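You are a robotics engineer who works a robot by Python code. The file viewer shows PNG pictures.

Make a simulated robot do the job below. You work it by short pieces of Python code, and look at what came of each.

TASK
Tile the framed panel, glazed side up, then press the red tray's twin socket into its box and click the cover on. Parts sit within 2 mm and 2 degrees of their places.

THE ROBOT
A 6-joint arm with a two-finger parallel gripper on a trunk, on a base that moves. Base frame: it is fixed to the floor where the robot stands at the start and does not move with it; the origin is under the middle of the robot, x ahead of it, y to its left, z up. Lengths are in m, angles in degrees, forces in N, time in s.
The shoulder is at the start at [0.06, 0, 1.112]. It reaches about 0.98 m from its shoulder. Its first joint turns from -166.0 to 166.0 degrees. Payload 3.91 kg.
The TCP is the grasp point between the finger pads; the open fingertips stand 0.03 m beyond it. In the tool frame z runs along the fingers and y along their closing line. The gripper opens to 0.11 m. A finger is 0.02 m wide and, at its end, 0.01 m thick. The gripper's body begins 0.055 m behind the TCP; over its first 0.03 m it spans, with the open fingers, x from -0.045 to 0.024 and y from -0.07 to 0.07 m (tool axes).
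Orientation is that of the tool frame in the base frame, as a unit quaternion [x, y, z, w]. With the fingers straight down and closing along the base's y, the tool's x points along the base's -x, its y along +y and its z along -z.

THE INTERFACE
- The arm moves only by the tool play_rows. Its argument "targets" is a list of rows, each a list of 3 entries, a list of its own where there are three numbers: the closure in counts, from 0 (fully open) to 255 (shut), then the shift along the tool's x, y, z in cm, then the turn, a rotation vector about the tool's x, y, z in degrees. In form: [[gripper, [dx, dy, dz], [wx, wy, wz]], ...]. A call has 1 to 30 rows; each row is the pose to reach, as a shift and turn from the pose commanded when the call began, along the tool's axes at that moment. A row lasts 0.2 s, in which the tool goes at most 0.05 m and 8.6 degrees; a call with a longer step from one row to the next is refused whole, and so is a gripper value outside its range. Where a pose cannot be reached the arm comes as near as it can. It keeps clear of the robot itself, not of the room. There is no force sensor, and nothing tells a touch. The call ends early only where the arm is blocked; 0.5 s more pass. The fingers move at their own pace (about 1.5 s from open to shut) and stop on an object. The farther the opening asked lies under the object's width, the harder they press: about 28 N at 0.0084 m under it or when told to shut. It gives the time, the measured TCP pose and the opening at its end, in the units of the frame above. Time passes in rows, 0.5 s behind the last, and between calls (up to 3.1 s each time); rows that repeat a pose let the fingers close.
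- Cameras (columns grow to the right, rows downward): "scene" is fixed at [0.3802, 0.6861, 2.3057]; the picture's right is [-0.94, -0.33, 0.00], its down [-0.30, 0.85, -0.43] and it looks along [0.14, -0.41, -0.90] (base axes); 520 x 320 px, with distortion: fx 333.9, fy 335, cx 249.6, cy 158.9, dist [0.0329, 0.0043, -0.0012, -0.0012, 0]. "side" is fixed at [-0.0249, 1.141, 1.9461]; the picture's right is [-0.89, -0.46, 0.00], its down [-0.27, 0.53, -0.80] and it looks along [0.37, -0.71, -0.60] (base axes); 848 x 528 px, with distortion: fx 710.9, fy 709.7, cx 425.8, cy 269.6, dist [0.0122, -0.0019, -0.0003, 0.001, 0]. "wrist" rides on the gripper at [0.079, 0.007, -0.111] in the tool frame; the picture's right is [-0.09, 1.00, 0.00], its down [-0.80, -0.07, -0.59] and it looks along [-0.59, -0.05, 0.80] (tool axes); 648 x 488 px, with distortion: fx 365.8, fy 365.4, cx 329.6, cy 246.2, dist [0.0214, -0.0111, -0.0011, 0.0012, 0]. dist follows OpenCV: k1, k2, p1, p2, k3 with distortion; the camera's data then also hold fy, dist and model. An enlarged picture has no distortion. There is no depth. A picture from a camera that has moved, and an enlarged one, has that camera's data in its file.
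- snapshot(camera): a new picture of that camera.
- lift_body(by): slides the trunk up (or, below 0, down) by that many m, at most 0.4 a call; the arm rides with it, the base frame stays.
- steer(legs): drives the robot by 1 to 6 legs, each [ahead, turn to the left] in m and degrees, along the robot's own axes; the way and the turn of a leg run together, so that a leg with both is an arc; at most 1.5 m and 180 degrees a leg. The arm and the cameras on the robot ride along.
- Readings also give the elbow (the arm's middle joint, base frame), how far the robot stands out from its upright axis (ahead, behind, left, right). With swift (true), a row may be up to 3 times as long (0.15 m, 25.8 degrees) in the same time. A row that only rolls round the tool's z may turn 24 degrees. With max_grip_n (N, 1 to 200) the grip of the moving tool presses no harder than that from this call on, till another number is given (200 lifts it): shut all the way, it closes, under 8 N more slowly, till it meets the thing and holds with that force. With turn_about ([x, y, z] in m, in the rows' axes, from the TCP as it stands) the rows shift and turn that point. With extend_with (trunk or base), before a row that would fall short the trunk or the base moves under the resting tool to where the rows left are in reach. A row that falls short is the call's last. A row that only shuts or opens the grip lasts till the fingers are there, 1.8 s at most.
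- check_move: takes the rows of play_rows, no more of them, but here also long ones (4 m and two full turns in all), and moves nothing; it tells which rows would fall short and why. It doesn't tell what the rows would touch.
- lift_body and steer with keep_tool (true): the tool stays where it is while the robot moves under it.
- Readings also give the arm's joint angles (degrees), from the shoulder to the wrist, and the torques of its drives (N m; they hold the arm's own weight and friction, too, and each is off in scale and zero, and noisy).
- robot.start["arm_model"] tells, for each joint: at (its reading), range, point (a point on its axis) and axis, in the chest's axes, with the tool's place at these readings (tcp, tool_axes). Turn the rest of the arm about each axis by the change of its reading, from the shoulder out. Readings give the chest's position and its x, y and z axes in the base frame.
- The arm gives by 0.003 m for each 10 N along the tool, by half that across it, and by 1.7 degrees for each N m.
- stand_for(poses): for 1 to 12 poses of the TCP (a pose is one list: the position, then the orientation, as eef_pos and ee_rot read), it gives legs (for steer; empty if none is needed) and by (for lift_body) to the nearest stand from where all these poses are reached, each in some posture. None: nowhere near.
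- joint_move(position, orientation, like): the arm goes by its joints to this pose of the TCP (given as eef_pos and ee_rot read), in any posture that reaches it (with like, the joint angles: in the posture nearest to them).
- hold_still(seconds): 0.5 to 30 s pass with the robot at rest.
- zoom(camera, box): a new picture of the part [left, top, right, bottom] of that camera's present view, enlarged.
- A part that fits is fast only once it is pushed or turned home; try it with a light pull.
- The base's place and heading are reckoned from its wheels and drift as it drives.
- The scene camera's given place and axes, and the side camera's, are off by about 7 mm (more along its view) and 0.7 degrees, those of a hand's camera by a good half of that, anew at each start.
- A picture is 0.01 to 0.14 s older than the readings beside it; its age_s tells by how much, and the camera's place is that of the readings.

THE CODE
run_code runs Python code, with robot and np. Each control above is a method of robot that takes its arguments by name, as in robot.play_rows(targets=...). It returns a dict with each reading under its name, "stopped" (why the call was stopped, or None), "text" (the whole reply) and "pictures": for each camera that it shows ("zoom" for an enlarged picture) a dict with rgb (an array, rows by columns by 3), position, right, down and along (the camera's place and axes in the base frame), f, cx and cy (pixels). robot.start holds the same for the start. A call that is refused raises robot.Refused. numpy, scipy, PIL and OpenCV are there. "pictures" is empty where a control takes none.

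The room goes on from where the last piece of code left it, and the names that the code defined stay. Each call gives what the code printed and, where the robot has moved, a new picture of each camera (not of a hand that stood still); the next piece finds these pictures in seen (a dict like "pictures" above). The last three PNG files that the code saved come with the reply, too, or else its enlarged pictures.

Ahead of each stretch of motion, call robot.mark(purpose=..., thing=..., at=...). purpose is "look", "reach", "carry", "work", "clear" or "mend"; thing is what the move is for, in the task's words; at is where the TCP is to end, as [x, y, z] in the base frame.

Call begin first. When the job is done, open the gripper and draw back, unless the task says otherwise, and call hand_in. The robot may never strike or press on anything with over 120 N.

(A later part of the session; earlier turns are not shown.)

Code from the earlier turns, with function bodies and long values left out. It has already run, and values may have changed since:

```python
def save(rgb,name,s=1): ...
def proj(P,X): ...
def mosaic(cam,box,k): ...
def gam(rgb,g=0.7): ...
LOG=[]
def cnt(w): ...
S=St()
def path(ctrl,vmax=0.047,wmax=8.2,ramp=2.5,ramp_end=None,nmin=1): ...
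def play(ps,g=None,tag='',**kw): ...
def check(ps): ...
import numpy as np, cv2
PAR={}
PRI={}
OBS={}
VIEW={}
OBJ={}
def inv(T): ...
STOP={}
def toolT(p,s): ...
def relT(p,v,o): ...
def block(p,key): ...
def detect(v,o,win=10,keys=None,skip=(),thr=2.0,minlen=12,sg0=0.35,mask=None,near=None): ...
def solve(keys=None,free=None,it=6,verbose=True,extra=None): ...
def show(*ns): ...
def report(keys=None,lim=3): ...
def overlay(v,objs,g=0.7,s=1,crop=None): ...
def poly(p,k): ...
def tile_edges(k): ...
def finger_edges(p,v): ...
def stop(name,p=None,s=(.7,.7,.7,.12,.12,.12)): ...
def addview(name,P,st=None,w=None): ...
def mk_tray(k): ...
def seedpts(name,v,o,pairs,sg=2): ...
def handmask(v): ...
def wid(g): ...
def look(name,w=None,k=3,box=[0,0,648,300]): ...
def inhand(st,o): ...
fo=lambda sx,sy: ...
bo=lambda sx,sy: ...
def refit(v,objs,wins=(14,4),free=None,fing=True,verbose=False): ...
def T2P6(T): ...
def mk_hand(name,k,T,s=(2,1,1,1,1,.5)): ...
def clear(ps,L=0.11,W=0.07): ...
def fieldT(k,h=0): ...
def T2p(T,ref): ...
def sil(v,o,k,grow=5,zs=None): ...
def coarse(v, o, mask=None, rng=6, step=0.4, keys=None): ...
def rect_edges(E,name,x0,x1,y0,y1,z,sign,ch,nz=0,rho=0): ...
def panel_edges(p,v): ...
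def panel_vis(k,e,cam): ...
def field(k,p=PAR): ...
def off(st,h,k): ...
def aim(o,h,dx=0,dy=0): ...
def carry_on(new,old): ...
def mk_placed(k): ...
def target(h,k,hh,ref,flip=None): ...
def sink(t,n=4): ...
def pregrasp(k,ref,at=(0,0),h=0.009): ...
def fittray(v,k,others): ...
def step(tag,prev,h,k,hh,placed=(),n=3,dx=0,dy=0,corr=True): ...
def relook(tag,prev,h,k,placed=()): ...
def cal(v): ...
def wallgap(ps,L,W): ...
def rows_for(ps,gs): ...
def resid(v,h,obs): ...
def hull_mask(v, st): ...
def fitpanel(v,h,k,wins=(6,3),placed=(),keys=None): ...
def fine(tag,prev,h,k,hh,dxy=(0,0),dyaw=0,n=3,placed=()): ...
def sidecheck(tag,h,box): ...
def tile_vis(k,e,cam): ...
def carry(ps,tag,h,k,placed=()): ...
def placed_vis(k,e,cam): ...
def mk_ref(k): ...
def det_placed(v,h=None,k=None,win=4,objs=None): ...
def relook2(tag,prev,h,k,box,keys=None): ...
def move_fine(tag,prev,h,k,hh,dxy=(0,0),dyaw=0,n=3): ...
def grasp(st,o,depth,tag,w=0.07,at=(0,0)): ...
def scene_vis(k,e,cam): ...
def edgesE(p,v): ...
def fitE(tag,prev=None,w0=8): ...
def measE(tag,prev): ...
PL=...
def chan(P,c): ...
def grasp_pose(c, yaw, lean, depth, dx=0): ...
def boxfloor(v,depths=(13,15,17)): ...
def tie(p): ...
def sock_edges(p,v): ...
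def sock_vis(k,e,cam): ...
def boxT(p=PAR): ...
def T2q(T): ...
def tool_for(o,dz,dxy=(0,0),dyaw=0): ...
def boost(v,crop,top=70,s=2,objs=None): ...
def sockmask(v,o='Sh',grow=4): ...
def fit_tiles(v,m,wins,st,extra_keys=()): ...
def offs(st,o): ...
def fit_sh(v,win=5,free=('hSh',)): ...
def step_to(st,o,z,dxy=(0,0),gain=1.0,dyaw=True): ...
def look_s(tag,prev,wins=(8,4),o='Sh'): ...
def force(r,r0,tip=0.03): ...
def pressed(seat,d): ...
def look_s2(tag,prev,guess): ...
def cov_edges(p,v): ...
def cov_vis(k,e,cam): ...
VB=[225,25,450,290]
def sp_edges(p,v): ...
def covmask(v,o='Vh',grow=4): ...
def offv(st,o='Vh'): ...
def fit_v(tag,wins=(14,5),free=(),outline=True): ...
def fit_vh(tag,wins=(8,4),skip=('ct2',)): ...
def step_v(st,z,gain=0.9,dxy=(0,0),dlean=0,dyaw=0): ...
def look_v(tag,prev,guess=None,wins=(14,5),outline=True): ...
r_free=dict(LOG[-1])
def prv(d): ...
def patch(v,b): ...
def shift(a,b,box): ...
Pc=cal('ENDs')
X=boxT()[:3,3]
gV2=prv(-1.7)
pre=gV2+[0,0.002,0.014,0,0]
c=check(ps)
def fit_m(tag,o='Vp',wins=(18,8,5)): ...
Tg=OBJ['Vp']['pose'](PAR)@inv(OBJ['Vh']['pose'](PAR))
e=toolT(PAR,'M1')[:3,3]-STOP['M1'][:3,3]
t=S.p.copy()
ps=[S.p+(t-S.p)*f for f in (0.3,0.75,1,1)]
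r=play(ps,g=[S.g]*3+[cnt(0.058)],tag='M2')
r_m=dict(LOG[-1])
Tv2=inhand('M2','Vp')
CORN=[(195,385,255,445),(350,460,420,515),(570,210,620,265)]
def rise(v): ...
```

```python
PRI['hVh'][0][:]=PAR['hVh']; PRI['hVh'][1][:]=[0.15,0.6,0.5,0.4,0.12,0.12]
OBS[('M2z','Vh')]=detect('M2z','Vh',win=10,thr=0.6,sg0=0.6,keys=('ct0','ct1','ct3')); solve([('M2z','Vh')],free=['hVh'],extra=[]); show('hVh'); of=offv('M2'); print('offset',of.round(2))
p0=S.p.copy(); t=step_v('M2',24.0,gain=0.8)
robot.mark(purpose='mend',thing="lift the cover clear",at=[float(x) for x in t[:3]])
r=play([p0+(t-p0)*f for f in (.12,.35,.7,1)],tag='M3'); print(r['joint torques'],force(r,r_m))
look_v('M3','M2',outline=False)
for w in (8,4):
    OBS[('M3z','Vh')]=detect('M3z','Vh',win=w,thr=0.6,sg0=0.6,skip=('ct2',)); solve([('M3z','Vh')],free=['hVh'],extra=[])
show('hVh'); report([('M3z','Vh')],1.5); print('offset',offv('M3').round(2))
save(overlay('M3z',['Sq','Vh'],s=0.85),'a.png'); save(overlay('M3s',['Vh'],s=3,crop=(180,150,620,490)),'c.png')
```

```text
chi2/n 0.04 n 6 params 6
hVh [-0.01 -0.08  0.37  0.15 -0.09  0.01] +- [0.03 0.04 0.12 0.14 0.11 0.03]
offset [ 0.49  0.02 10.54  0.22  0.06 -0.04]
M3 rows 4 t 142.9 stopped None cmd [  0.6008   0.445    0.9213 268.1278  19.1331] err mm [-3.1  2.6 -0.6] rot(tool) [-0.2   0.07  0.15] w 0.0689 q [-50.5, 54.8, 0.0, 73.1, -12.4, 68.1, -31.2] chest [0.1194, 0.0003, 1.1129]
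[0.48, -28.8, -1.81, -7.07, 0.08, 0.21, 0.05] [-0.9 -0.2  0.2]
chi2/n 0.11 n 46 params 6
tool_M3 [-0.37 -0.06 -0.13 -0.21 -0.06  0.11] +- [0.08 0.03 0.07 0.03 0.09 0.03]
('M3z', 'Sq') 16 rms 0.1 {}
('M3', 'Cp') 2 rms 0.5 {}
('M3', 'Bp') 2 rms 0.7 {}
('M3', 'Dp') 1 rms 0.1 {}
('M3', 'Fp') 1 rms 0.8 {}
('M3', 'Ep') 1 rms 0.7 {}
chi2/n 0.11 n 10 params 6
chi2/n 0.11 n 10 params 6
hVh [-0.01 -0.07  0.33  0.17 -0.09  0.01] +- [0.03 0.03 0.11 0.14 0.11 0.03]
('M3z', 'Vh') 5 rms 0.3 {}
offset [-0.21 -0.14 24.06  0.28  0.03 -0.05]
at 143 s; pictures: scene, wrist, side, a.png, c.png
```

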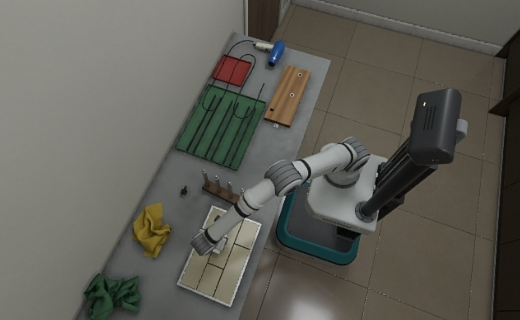

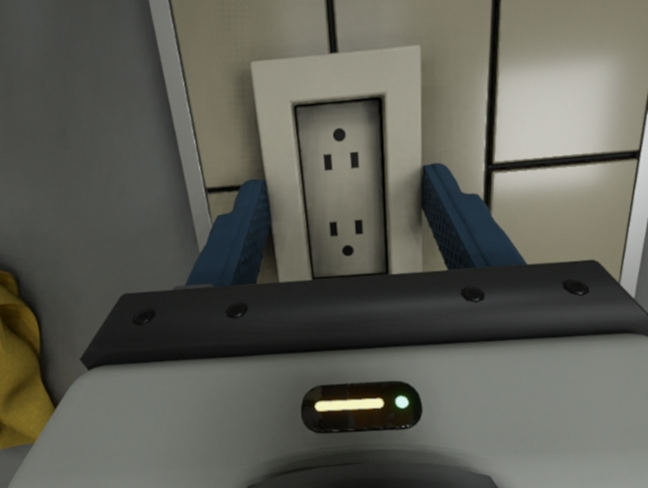

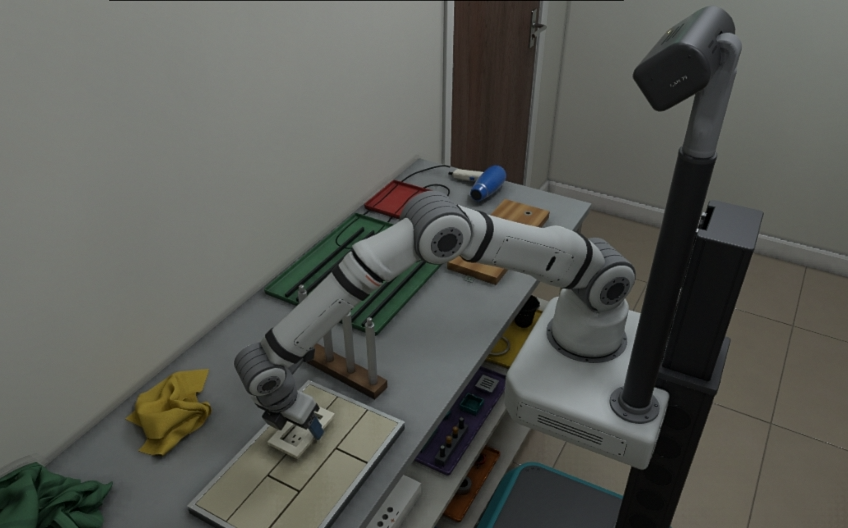

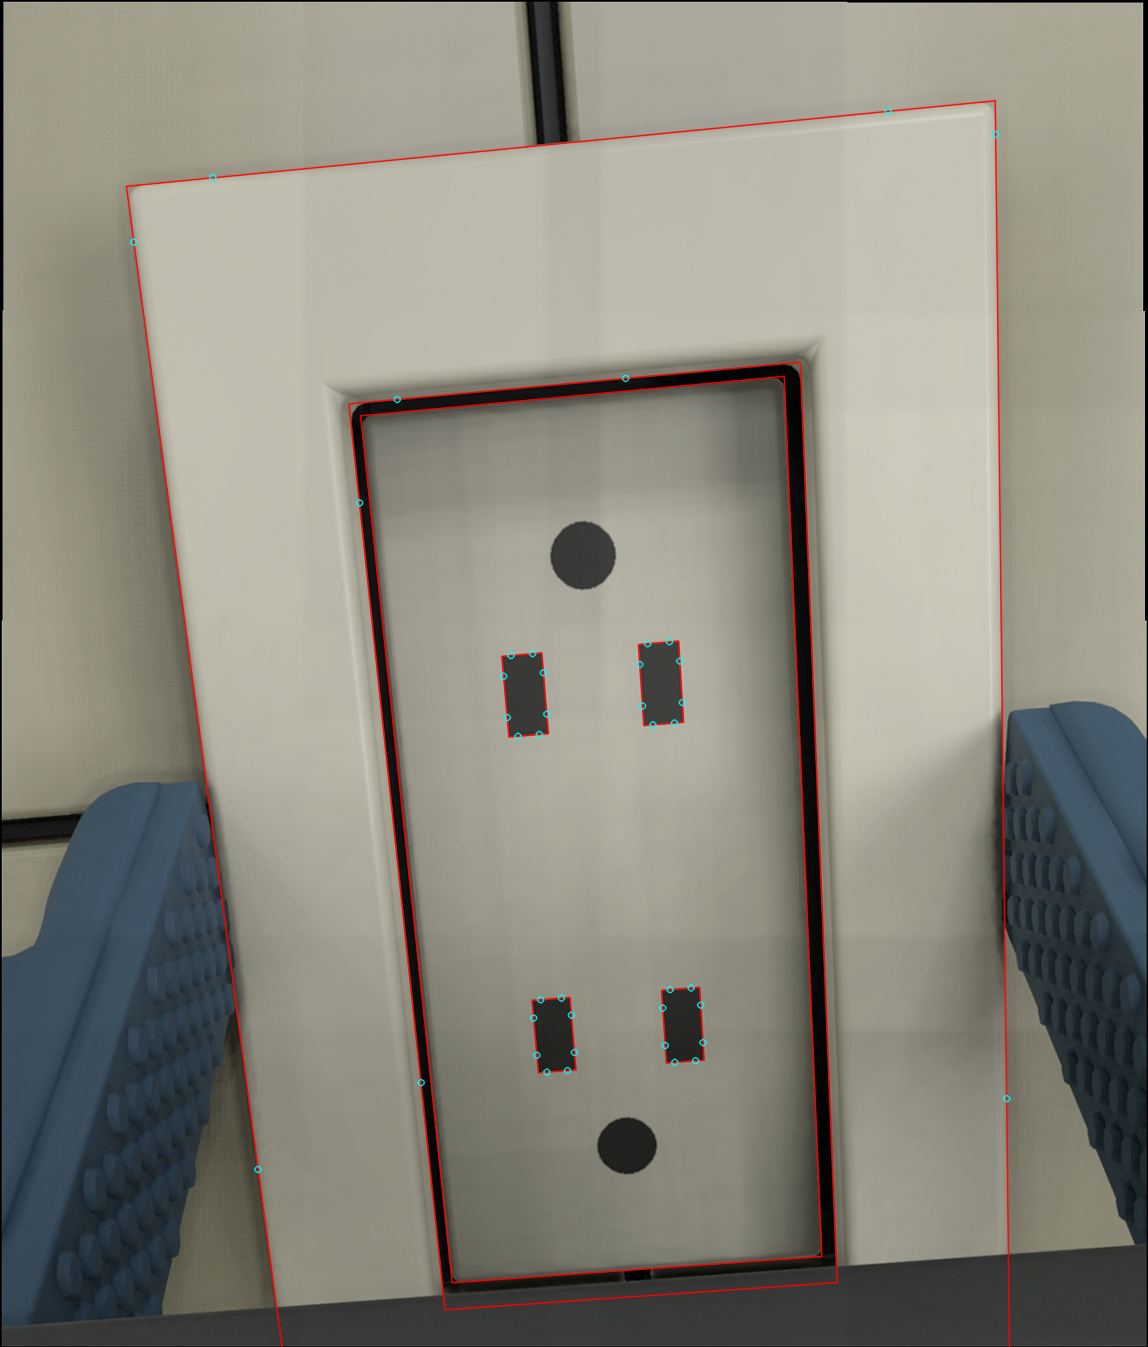

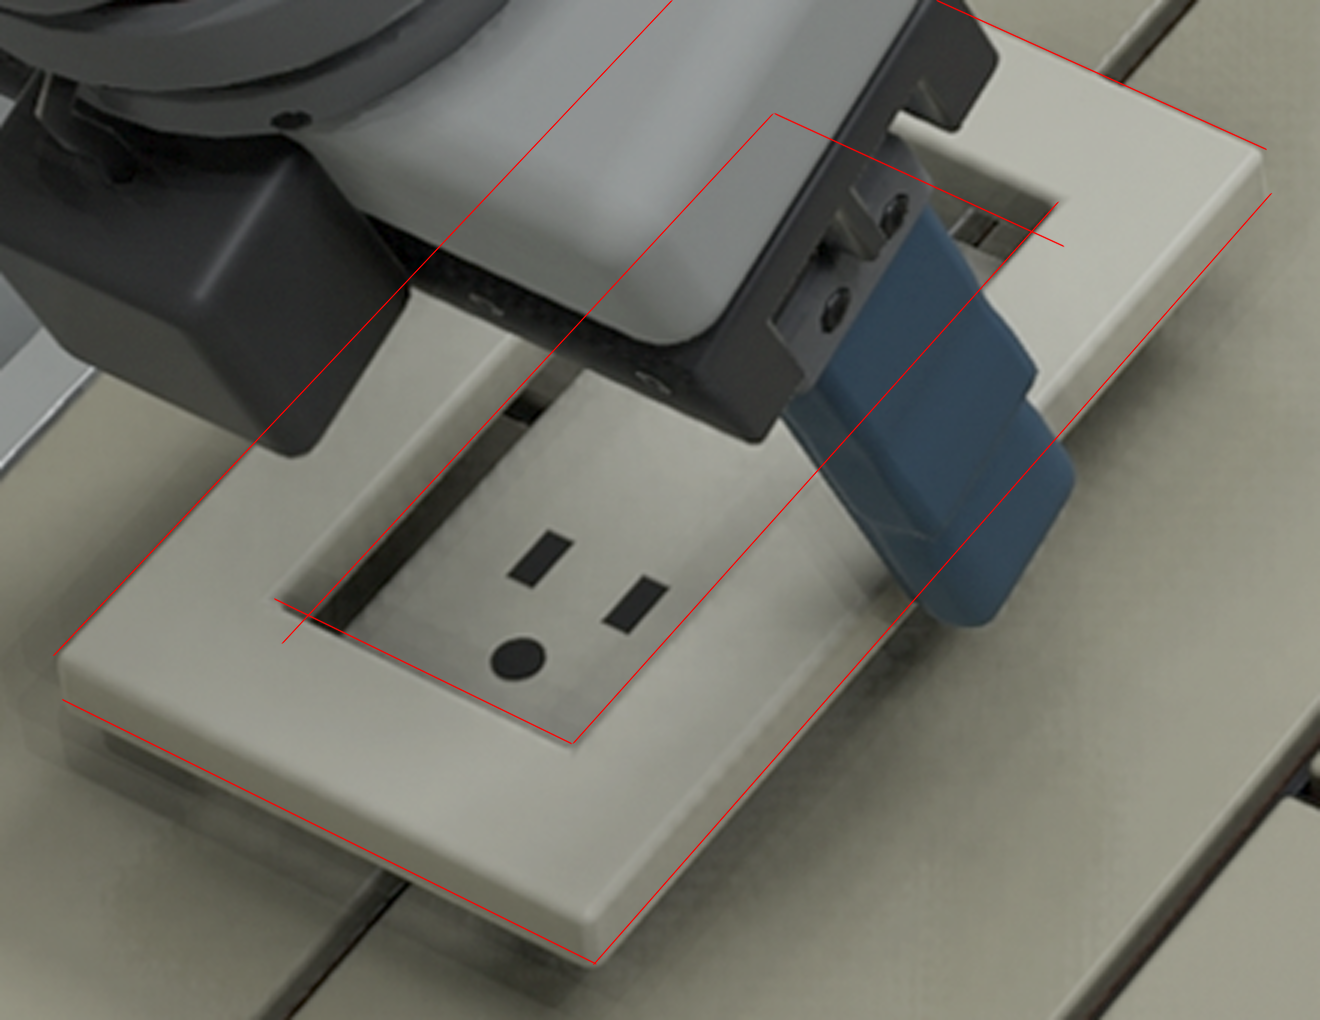

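```python
t=S.p.copy(); t[:2]=[0.60100,0.44527]; t[2]-=(24.06-15.0)*1e-3; z0=S.p[2]
robot.mark(purpose='work',thing="click the cover on",at=[float(x) for x in prv(-1)[:3]])
r=play([np.r_[t[:2],z0+(t[2]-z0)*f,t[3:]] for f in (.22,.5,.78,1)],tag='M4'); print(r['joint torques'],force(r,r_free))
look_v('M4','M3',outline=False); print('cover edges',resid('M4z','Vh',detect('M4z','Vh',win=6,thr=0.6,keys=('ct0','ct1','ct3')))); print('offset',offv('M4').round(2))
print('hand actual - commanded, mm',((toolT(PAR,'M4')[:3,3]-STOP['M4'][:3,3])*1e3).round(2))
save(overlay('M4s',['Vh'],s=3,crop=(180,150,620,490)),'c.png')
```

```text
M4 rows 4 t 143.9 stopped None cmd [  0.601    0.4453   0.9122 268.1278  19.1331] err mm [-1.5  1.1  0.3] rot(tool) [-0.19  0.25  0.07] w 0.0689 q [-50.5, 55.7, 0.0, 72.9, -12.5, 67.5, -31.1] chest [0.1195, 0.0004, 1.1129]
[1.19, -28.62, -1.35, -7.39, 0.13, 0.0, 0.07] [ 0.3  0.2 -0.7]
chi2/n 0.05 n 44 params 6
tool_M4 [-0.34 -0.33 -0.18 -0.25  0.02  0.1 ] +- [0.07 0.03 0.07 0.04 0.09 0.03]
('M4z', 'Sq') 16 rms 0.1 {}
('M4', 'Cp') 1 rms 0.4 {}
('M4', 'Bp') 2 rms 0.3 {}
('M4', 'Dp') 1 rms 0.1 {}
('M4', 'Fp') 1 rms 0.8 {}
('M4', 'Ep') 1 rms 0.2 {}
cover edges {'ct0': [0.2, 0.3], 'ct1': [0.2, 0.3], 'ct3': [0.2, -0.0]}
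offset [ 0.22  0.14 15.08  0.2   0.07 -0.05]
hand actual - commanded, mm [0.34 0.37 0.06]
at 144 s; pictures: scene, wrist, side, c.png
```

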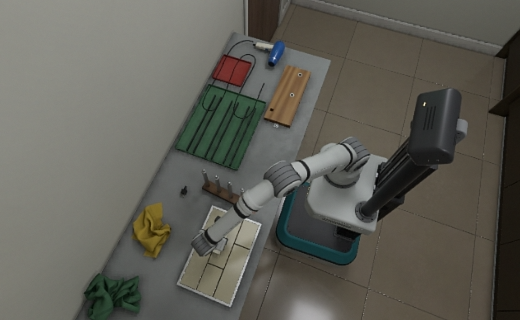

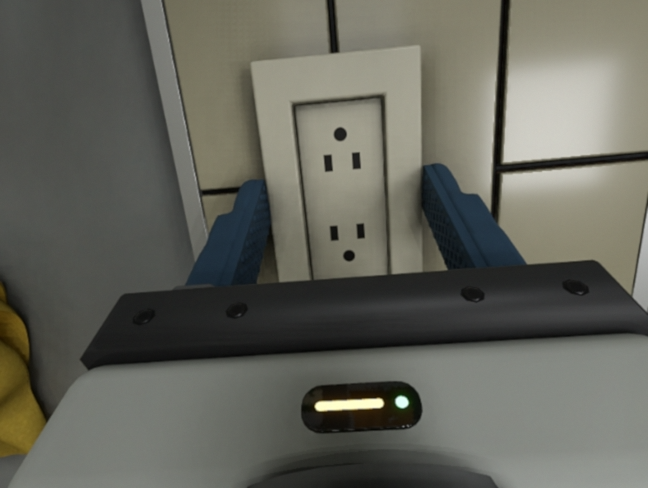

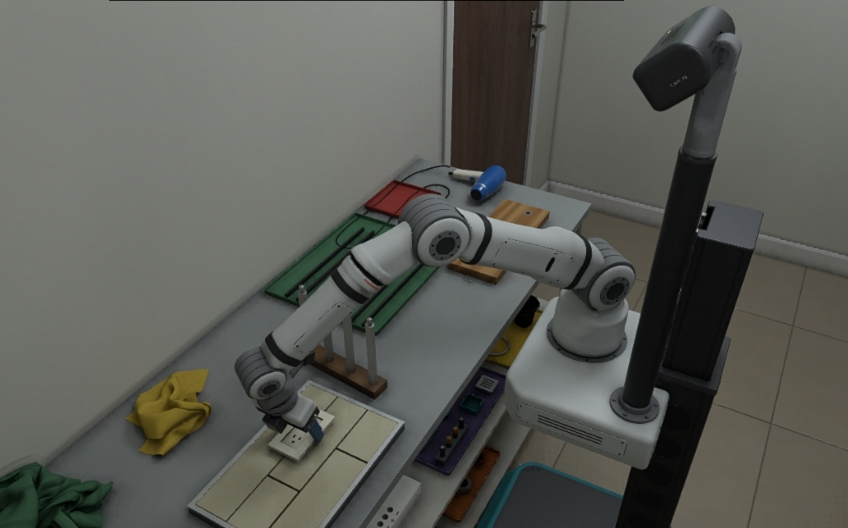

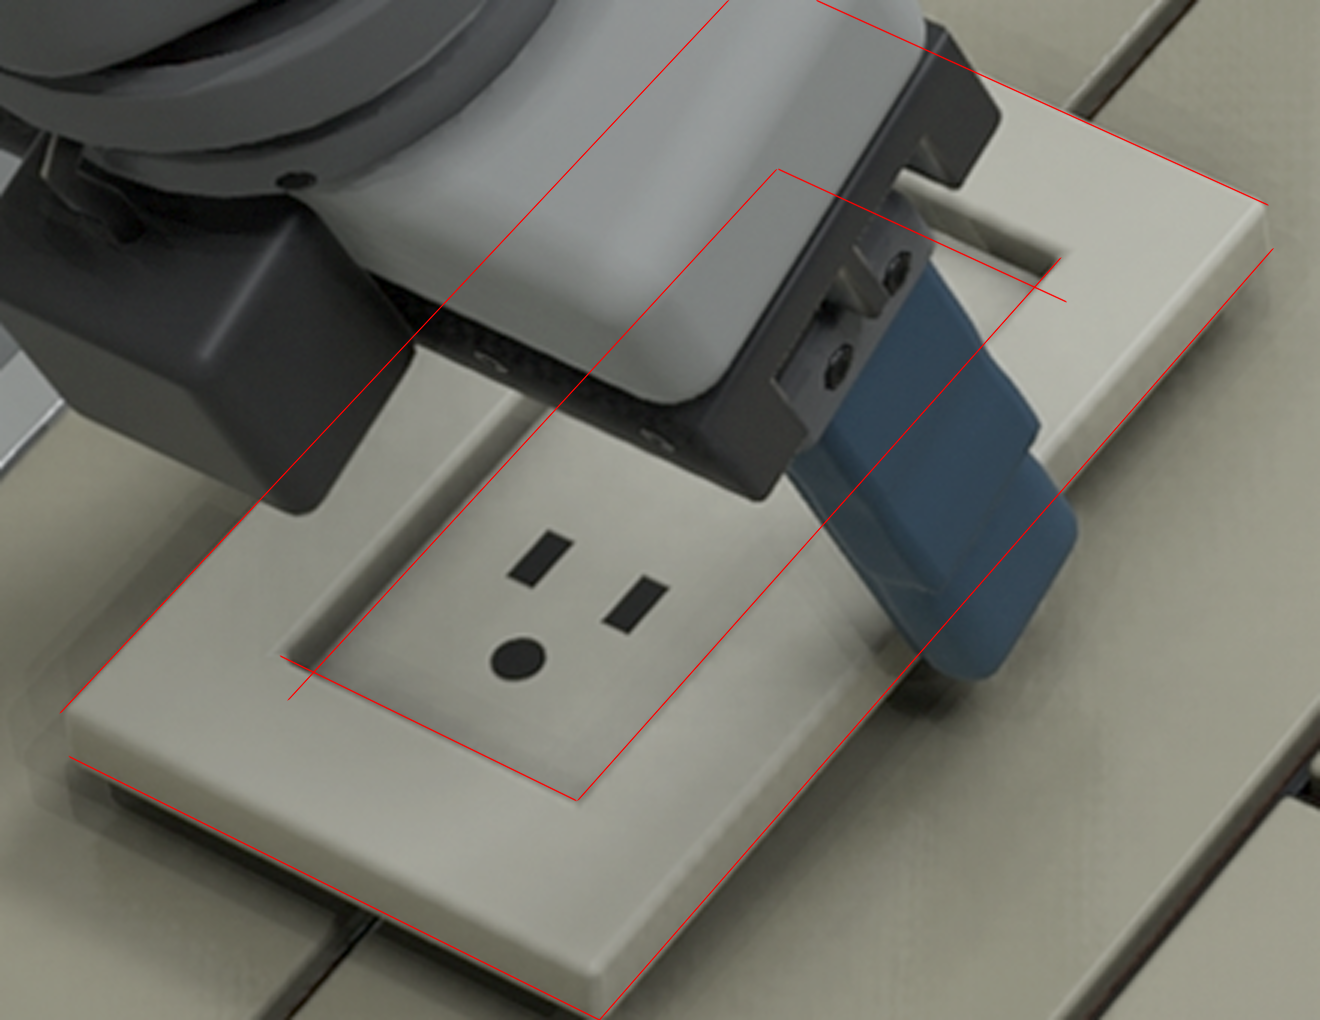

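```python
r_free=dict(LOG[-1]); seatV=step_v('M4',9.3,gain=0.6); p0=S.p.copy()
r=play([p0+(seatV-p0)*f for f in (.45,1)]+[prv(d) for d in (3,6.5,10,12.3)],tag='M5'); print(r['joint torques'],force(r,r_free))
look_v('M5','M4',guess=[0,0,-5.8],wins=(18,8,5),outline=False); print('cover edges',resid('M5z','Vh',detect('M5z','Vh',win=6,thr=0.6,keys=('ct0','ct1','ct3')))); print('offset',offv('M5').round(2))
print('hand actual - commanded, mm',((toolT(PAR,'M5')[:3,3]-STOP['M5'][:3,3])*1e3).round(2)); print('cover above first pressed height, mm',rise('M5s'))
save(gam(VIEW['M5s']['rgb'][170:510,180:620],0.7),'b.png',3)
```

```text
M5 rows 6 t 145.3 stopped None cmd [  0.6009   0.4452   0.8941 268.1278  19.1331] err mm [-1.6  1.3 11.8] rot(tool) [-0.19  0.25  0.07] w 0.0689 q [-50.5, 56.6, 0.0, 72.2, -12.5, 67.3, -31.0] chest [0.1175, -0.0012, 1.1128]
[-0.35, -12.52, -1.24, -2.55, 0.95, -2.61, 0.12] [  2.    3.3 -27. ]
chi2/n 0.06 n 44 params 6
tool_M5 [  3.71  -0.22 -11.79  -0.21   0.01   0.12] +- [0.06 0.02 0.06 0.04 0.09 0.03]
('M5z', 'Sq') 16 rms 0.1 {}
('M5', 'Cp') 1 rms 0.3 {}
('M5', 'Bp') 2 rms 0.4 {}
('M5', 'Dp') 1 rms 0.1 {}
('M5', 'Fp') 1 rms 1.0 {}
('M5', 'Ep') 1 rms 0.1 {}
cover edges {'ct0': [0.4, 0.4], 'ct1': [0.2, 0.2], 'ct3': [0.4, 0.2]}
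offset [ 0.    0.04  9.29  0.21  0.03 -0.06]
hand actual - commanded, mm [ 0.23  0.35 12.35]
cover above first pressed height, mm [-0.08, -0.02, 0.03]
at 145 s; pictures: scene, wrist, side, b.png
```

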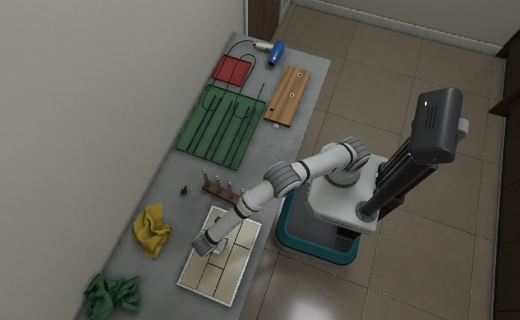

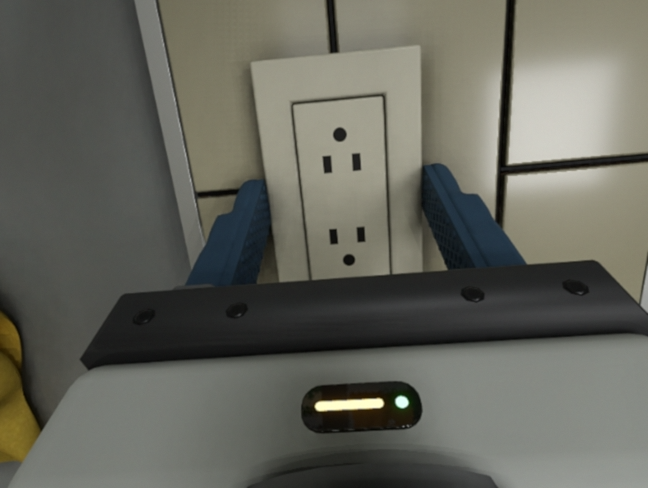

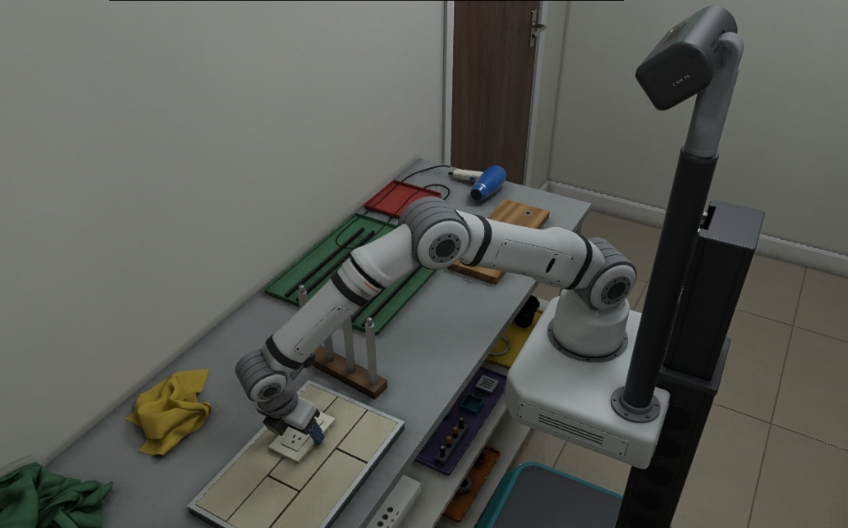

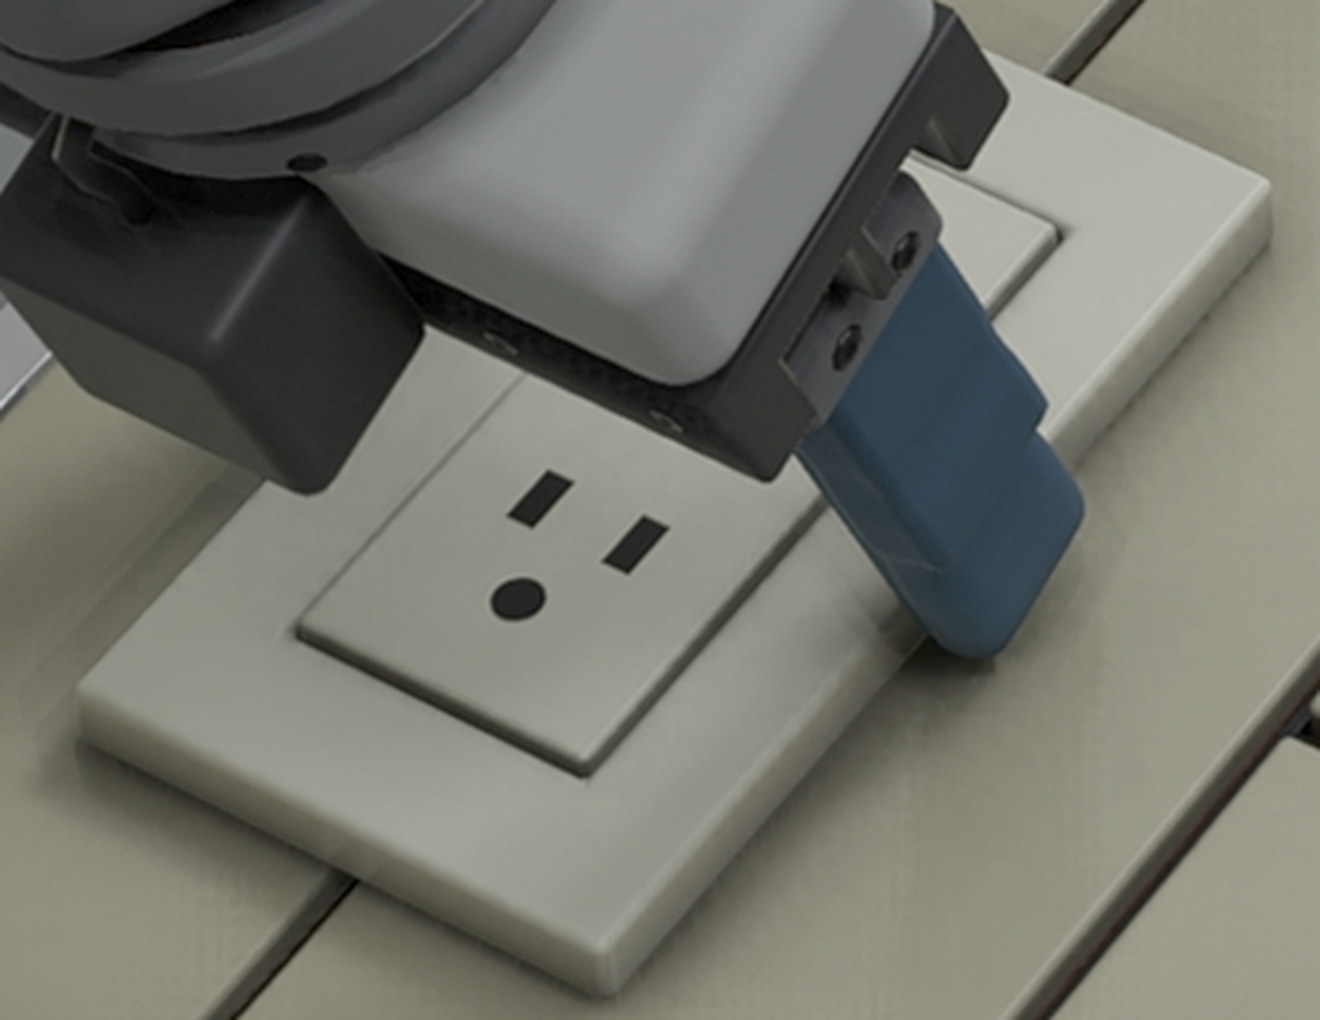

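```python
robot.mark(purpose='work',thing="light pull on the cover",at=[float(x) for x in prv(-2.4)[:3]])
r=play([prv(d) for d in (7,2,-1,-2.4)],tag='M6'); print(r['joint torques'],force(r,r_free))
look_v('M6','M5',guess=[0,0,0.3],wins=(14,5),outline=False); print('cover edges',resid('M6z','Vh',detect('M6z','Vh',win=6,thr=0.6,keys=('ct0','ct1','ct3')))); print('offset',offv('M6').round(2))
print('hand actual - commanded, mm',((toolT(PAR,'M6')[:3,3]-STOP['M6'][:3,3])*1e3).round(2)); print('cover above pressed height, mm',rise('M6s'))
save(gam(VIEW['M6s']['rgb'][170:510,180:620],0.7),'b.png',2)
```

```text
M6 rows 4 t 146.4 stopped None cmd [  0.6009   0.4452   0.9088 268.1278  19.1331] err mm [-1.6  1.3 -2.9] rot(tool) [-0.19  0.25  0.07] w 0.0689 q [-50.5, 56.1, 0.0, 73.0, -12.5, 67.0, -30.9] chest [0.1209, -0.0001, 1.1119]
[0.83, -33.92, -1.34, -8.15, -0.24, 0.47, 0.0] [-0.2 -0.4  7.5]
chi2/n 0.06 n 44 params 6
tool_M6 [-1.1  -0.23  2.08 -0.23  0.02  0.12] +- [0.06 0.02 0.06 0.04 0.09 0.03]
('M6z', 'Sq') 16 rms 0.1 {}
('M6', 'Cp') 1 rms 0.3 {}
('M6', 'Bp') 2 rms 0.3 {}
('M6', 'Dp') 1 rms 0.2 {}
('M6', 'Fp') 1 rms 1.0 {}
('M6', 'Ep') 1 rms 0.1 {}
cover edges {'ct0': [0.4, 0.4], 'ct1': [0.2, 0.3], 'ct3': [0.4, 0.1]}
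offset [ 0.    0.03  9.31  0.2   0.05 -0.07]
hand actual - commanded, mm [ 0.24  0.35 -2.33]
cover above pressed height, mm [0.02, 0.09, 0.05]
at 146 s; pictures: scene, wrist, side, b.png
```

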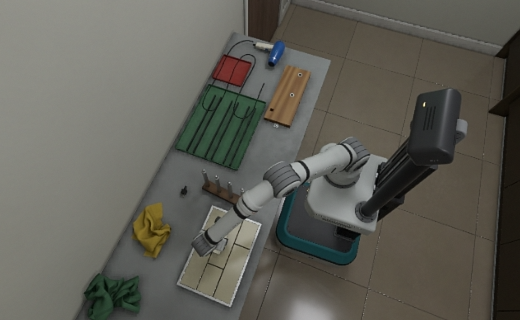

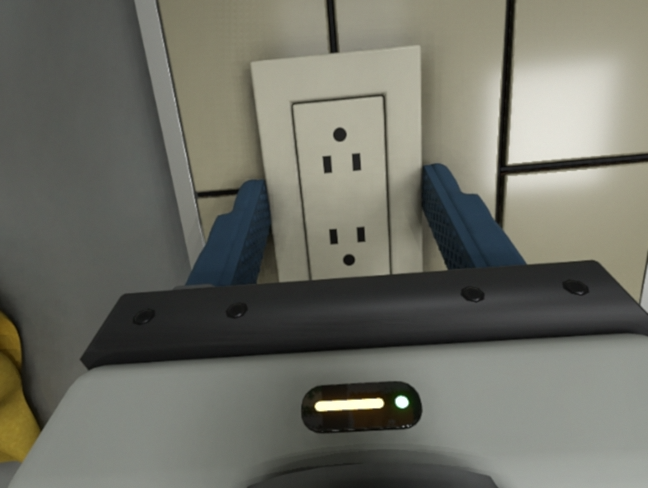

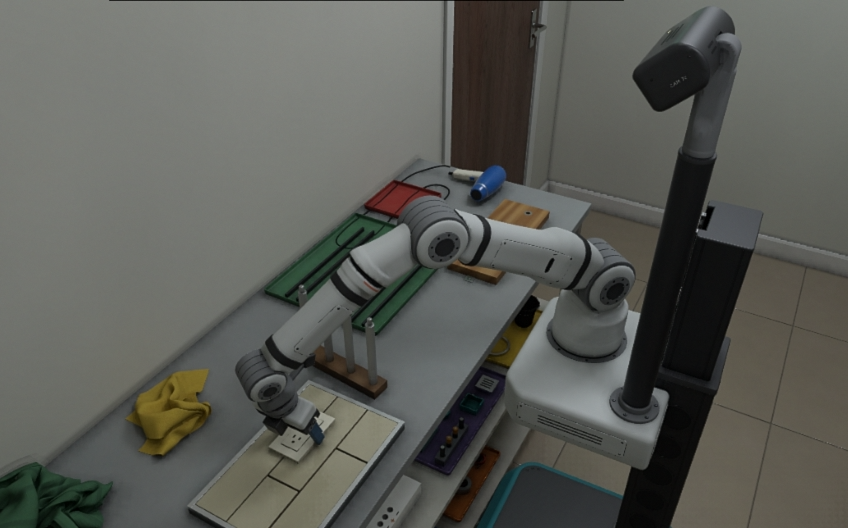

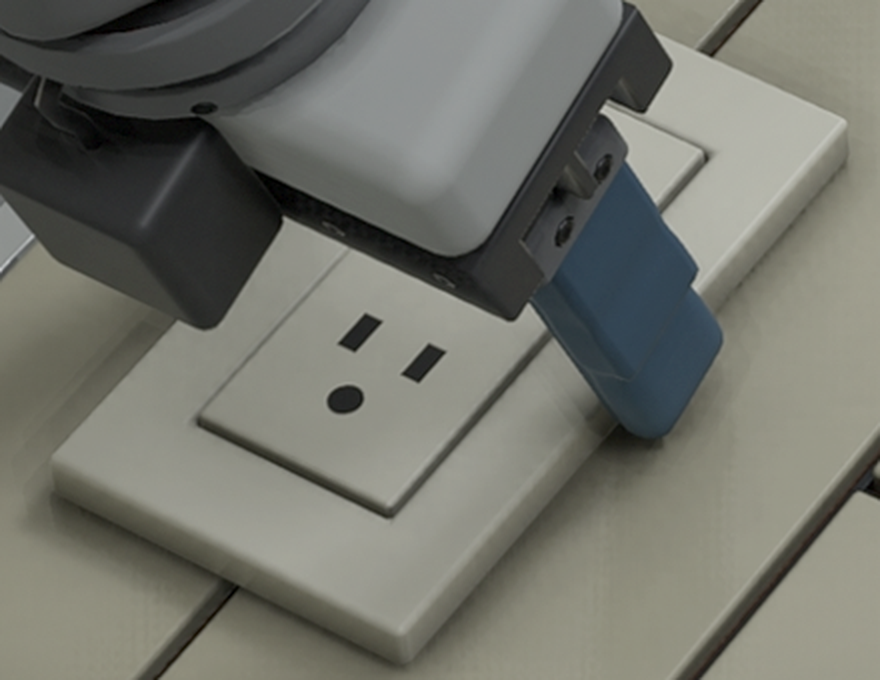

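```python
robot.mark(purpose='clear',thing="the cover",at=[float(x) for x in prv(0.3)[:3]])
r=play([prv(0.3),prv(0.3)],g=[S.g,cnt(0.084)],tag='M7'); print(r['joint torques'],force(r,r_free))
addview('M7s',mosaic('side',[240,380,370,470],6)); print('cover above pressed height, mm',rise('M7s'))
save(gam(VIEW['M7s']['rgb'][170:510,180:620],0.7),'b.png',2.5)
```

```text
M7 rows 2 t 147.1 stopped None cmd [  0.6009   0.4452   0.9061 268.1278  19.1331] err mm [-1.2  1.5  0.2] rot(tool) [-0.19  0.25  0.07] w 0.0838 q [-50.5, 56.2, 0.0, 72.8, -12.5, 67.1, -30.9] chest [0.1206, -0.0005, 1.1122]
[0.62, -28.91, -1.22, -7.11, 0.08, 0.11, 0.06] [-0.4 -0.2  0.5]
cover above pressed height, mm [-0.03, -0.16, 0.05]
at 147 s; pictures: scene, wrist, side, b.png
```

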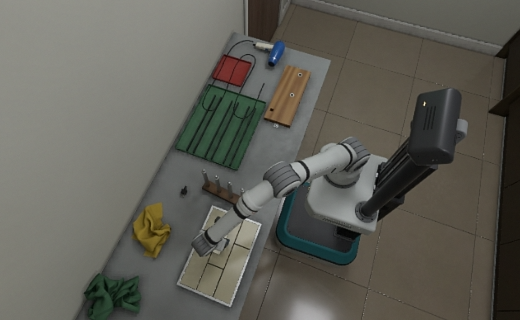

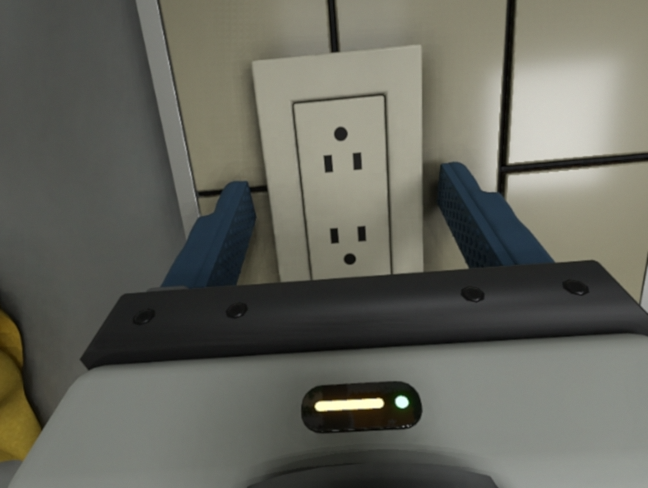

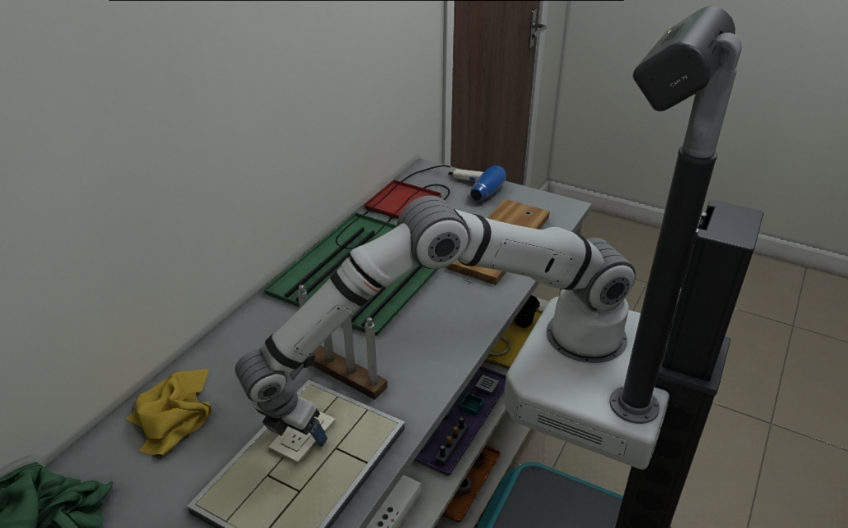

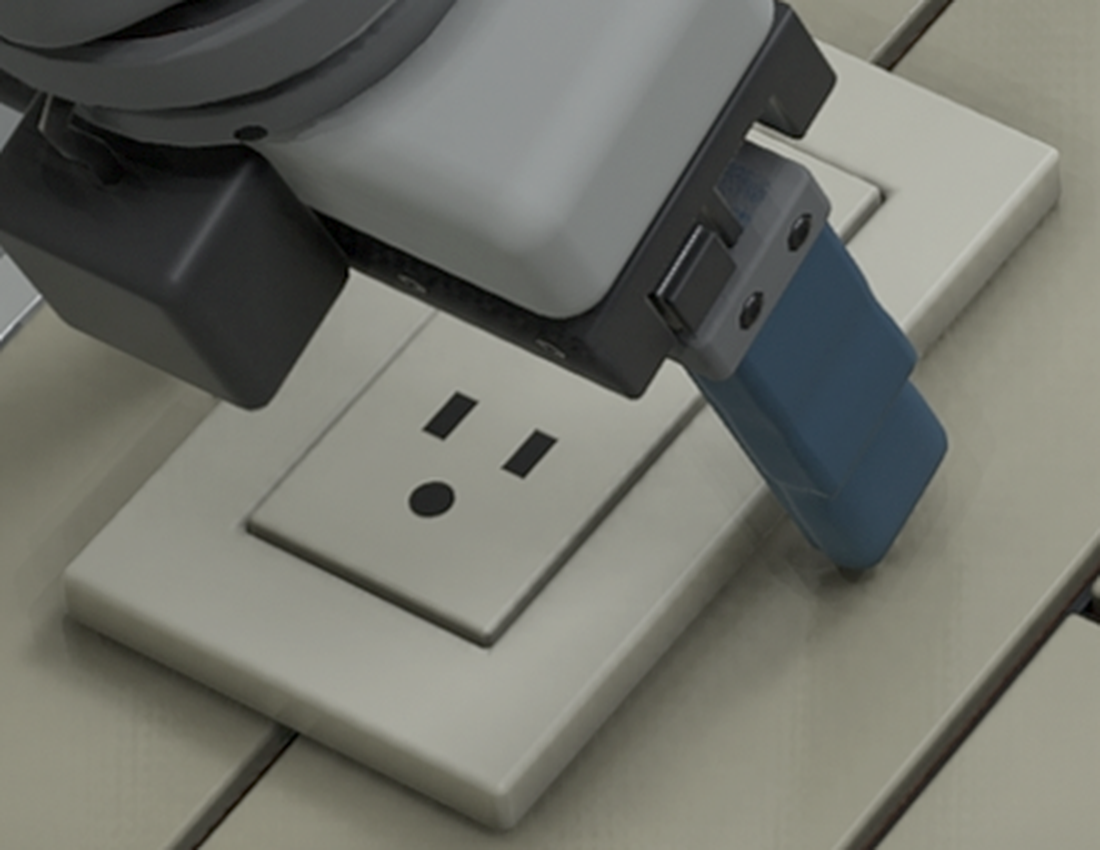

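```python
p0=S.p.copy(); end=np.array([0.575,0.52,1.19,p0[3],p0[4]])
robot.mark(purpose='clear',thing="the cover",at=[float(x) for x in end[:3]])
ps=path([p0+[0,0.004,0.05,0,0],p0+[-0.005,0.03,0.15,0,0],end],vmax=0.047)
c=check(ps); print(c,clear(ps,0.02,0.11))
if 'every row' in c: r=play(ps,g=[S.g]+[0]*(len(ps)-1),tag='FIN')
addview('FINs',mosaic('side',[240,380,370,470],6)); print('cover above pressed height, mm',rise('FINs'),' socket shift px',shift('S_sock','FINs',(335,320,410,385)))
addview('S_fin',mosaic('side',[185,372,410,528],6)); look('FIN'); PRI['tool_FIN'][1][:]=[2,2,2,.3,.3,.3]
PAR['qV'][2]=9.2
fit_tiles('FIN',VIEW['FIN']['mask']|covmask('FIN','Vp'),(6,3),'tool_FIN')
for v in ('FIN','S_fin'):
    mm=covmask(v,'Vp')|(VIEW[v]['mask'] if 'mask' in VIEW[v] else False)
    print(v,{o:max([abs(x) for e in resid(v,o,detect(v,o,win=4,thr=1.5,mask=mm)).values() for x in e] or [None]) for o in PL},'px')
    OBS[(v,'Vp')]=detect(v,'Vp',win=4,thr=0.8,sg0=0.6)
solve([('FIN','Vp'),('S_fin','Vp')],free=['qV'],extra=[]); show('qV')
save(gam(VIEW['S_fin']['rgb'],0.7),'a.png'); save(gam(VIEW['FIN']['rgb'][:,500:1500],0.8),'b.png',1.1)
save(np.hstack([gam(VIEW[v]['rgb'][150:520,180:630],0.7) for v in ('ENDs','FINs')]),'c.png',1.65)
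```

```text
every row is in reach (0.11, array([  0.601,   0.446,   0.912, 268.128,  19.133]))
FIN rows 9 t 149.5 stopped None cmd [  0.575    0.52     1.19   268.1278  19.1331] err mm [-1.9 -0.2  0.4] rot(tool) [0.15 0.07 0.04] w 0.1097 q [-56.0, 52.5, 0.0, 34.2, -10.6, 109.3, -34.1] chest [0.1206, -0.0005, 1.1121]
cover above pressed height, mm [0.33, 0.34, 0.01]  socket shift px ([-0.019999999552965164, 0.009999999776482582], 1.0)
chi2/n 0.25 n 30 params 6
chi2/n 0.25 n 30 params 6
FIN {'Cp': 0.2, 'Ap': 0.3, 'Bp': 0.1, 'Dp': 0.5, 'Fp': 0.2, 'Ep': 0.3} px
S_fin {'Cp': 0.2, 'Ap': 0.1, 'Bp': 0.4, 'Dp': 0.3, 'Fp': 0.2, 'Ep': 0.1} px
chi2/n 0.19 n 16 params 6
qV [ 0.11  0.06  9.02 -0.11 -0.17  0.06] +- [0.11 0.11 0.2  0.1  0.16 0.25]
at 149 s; pictures: scene, wrist, side, a.png, b.png, c.png
```

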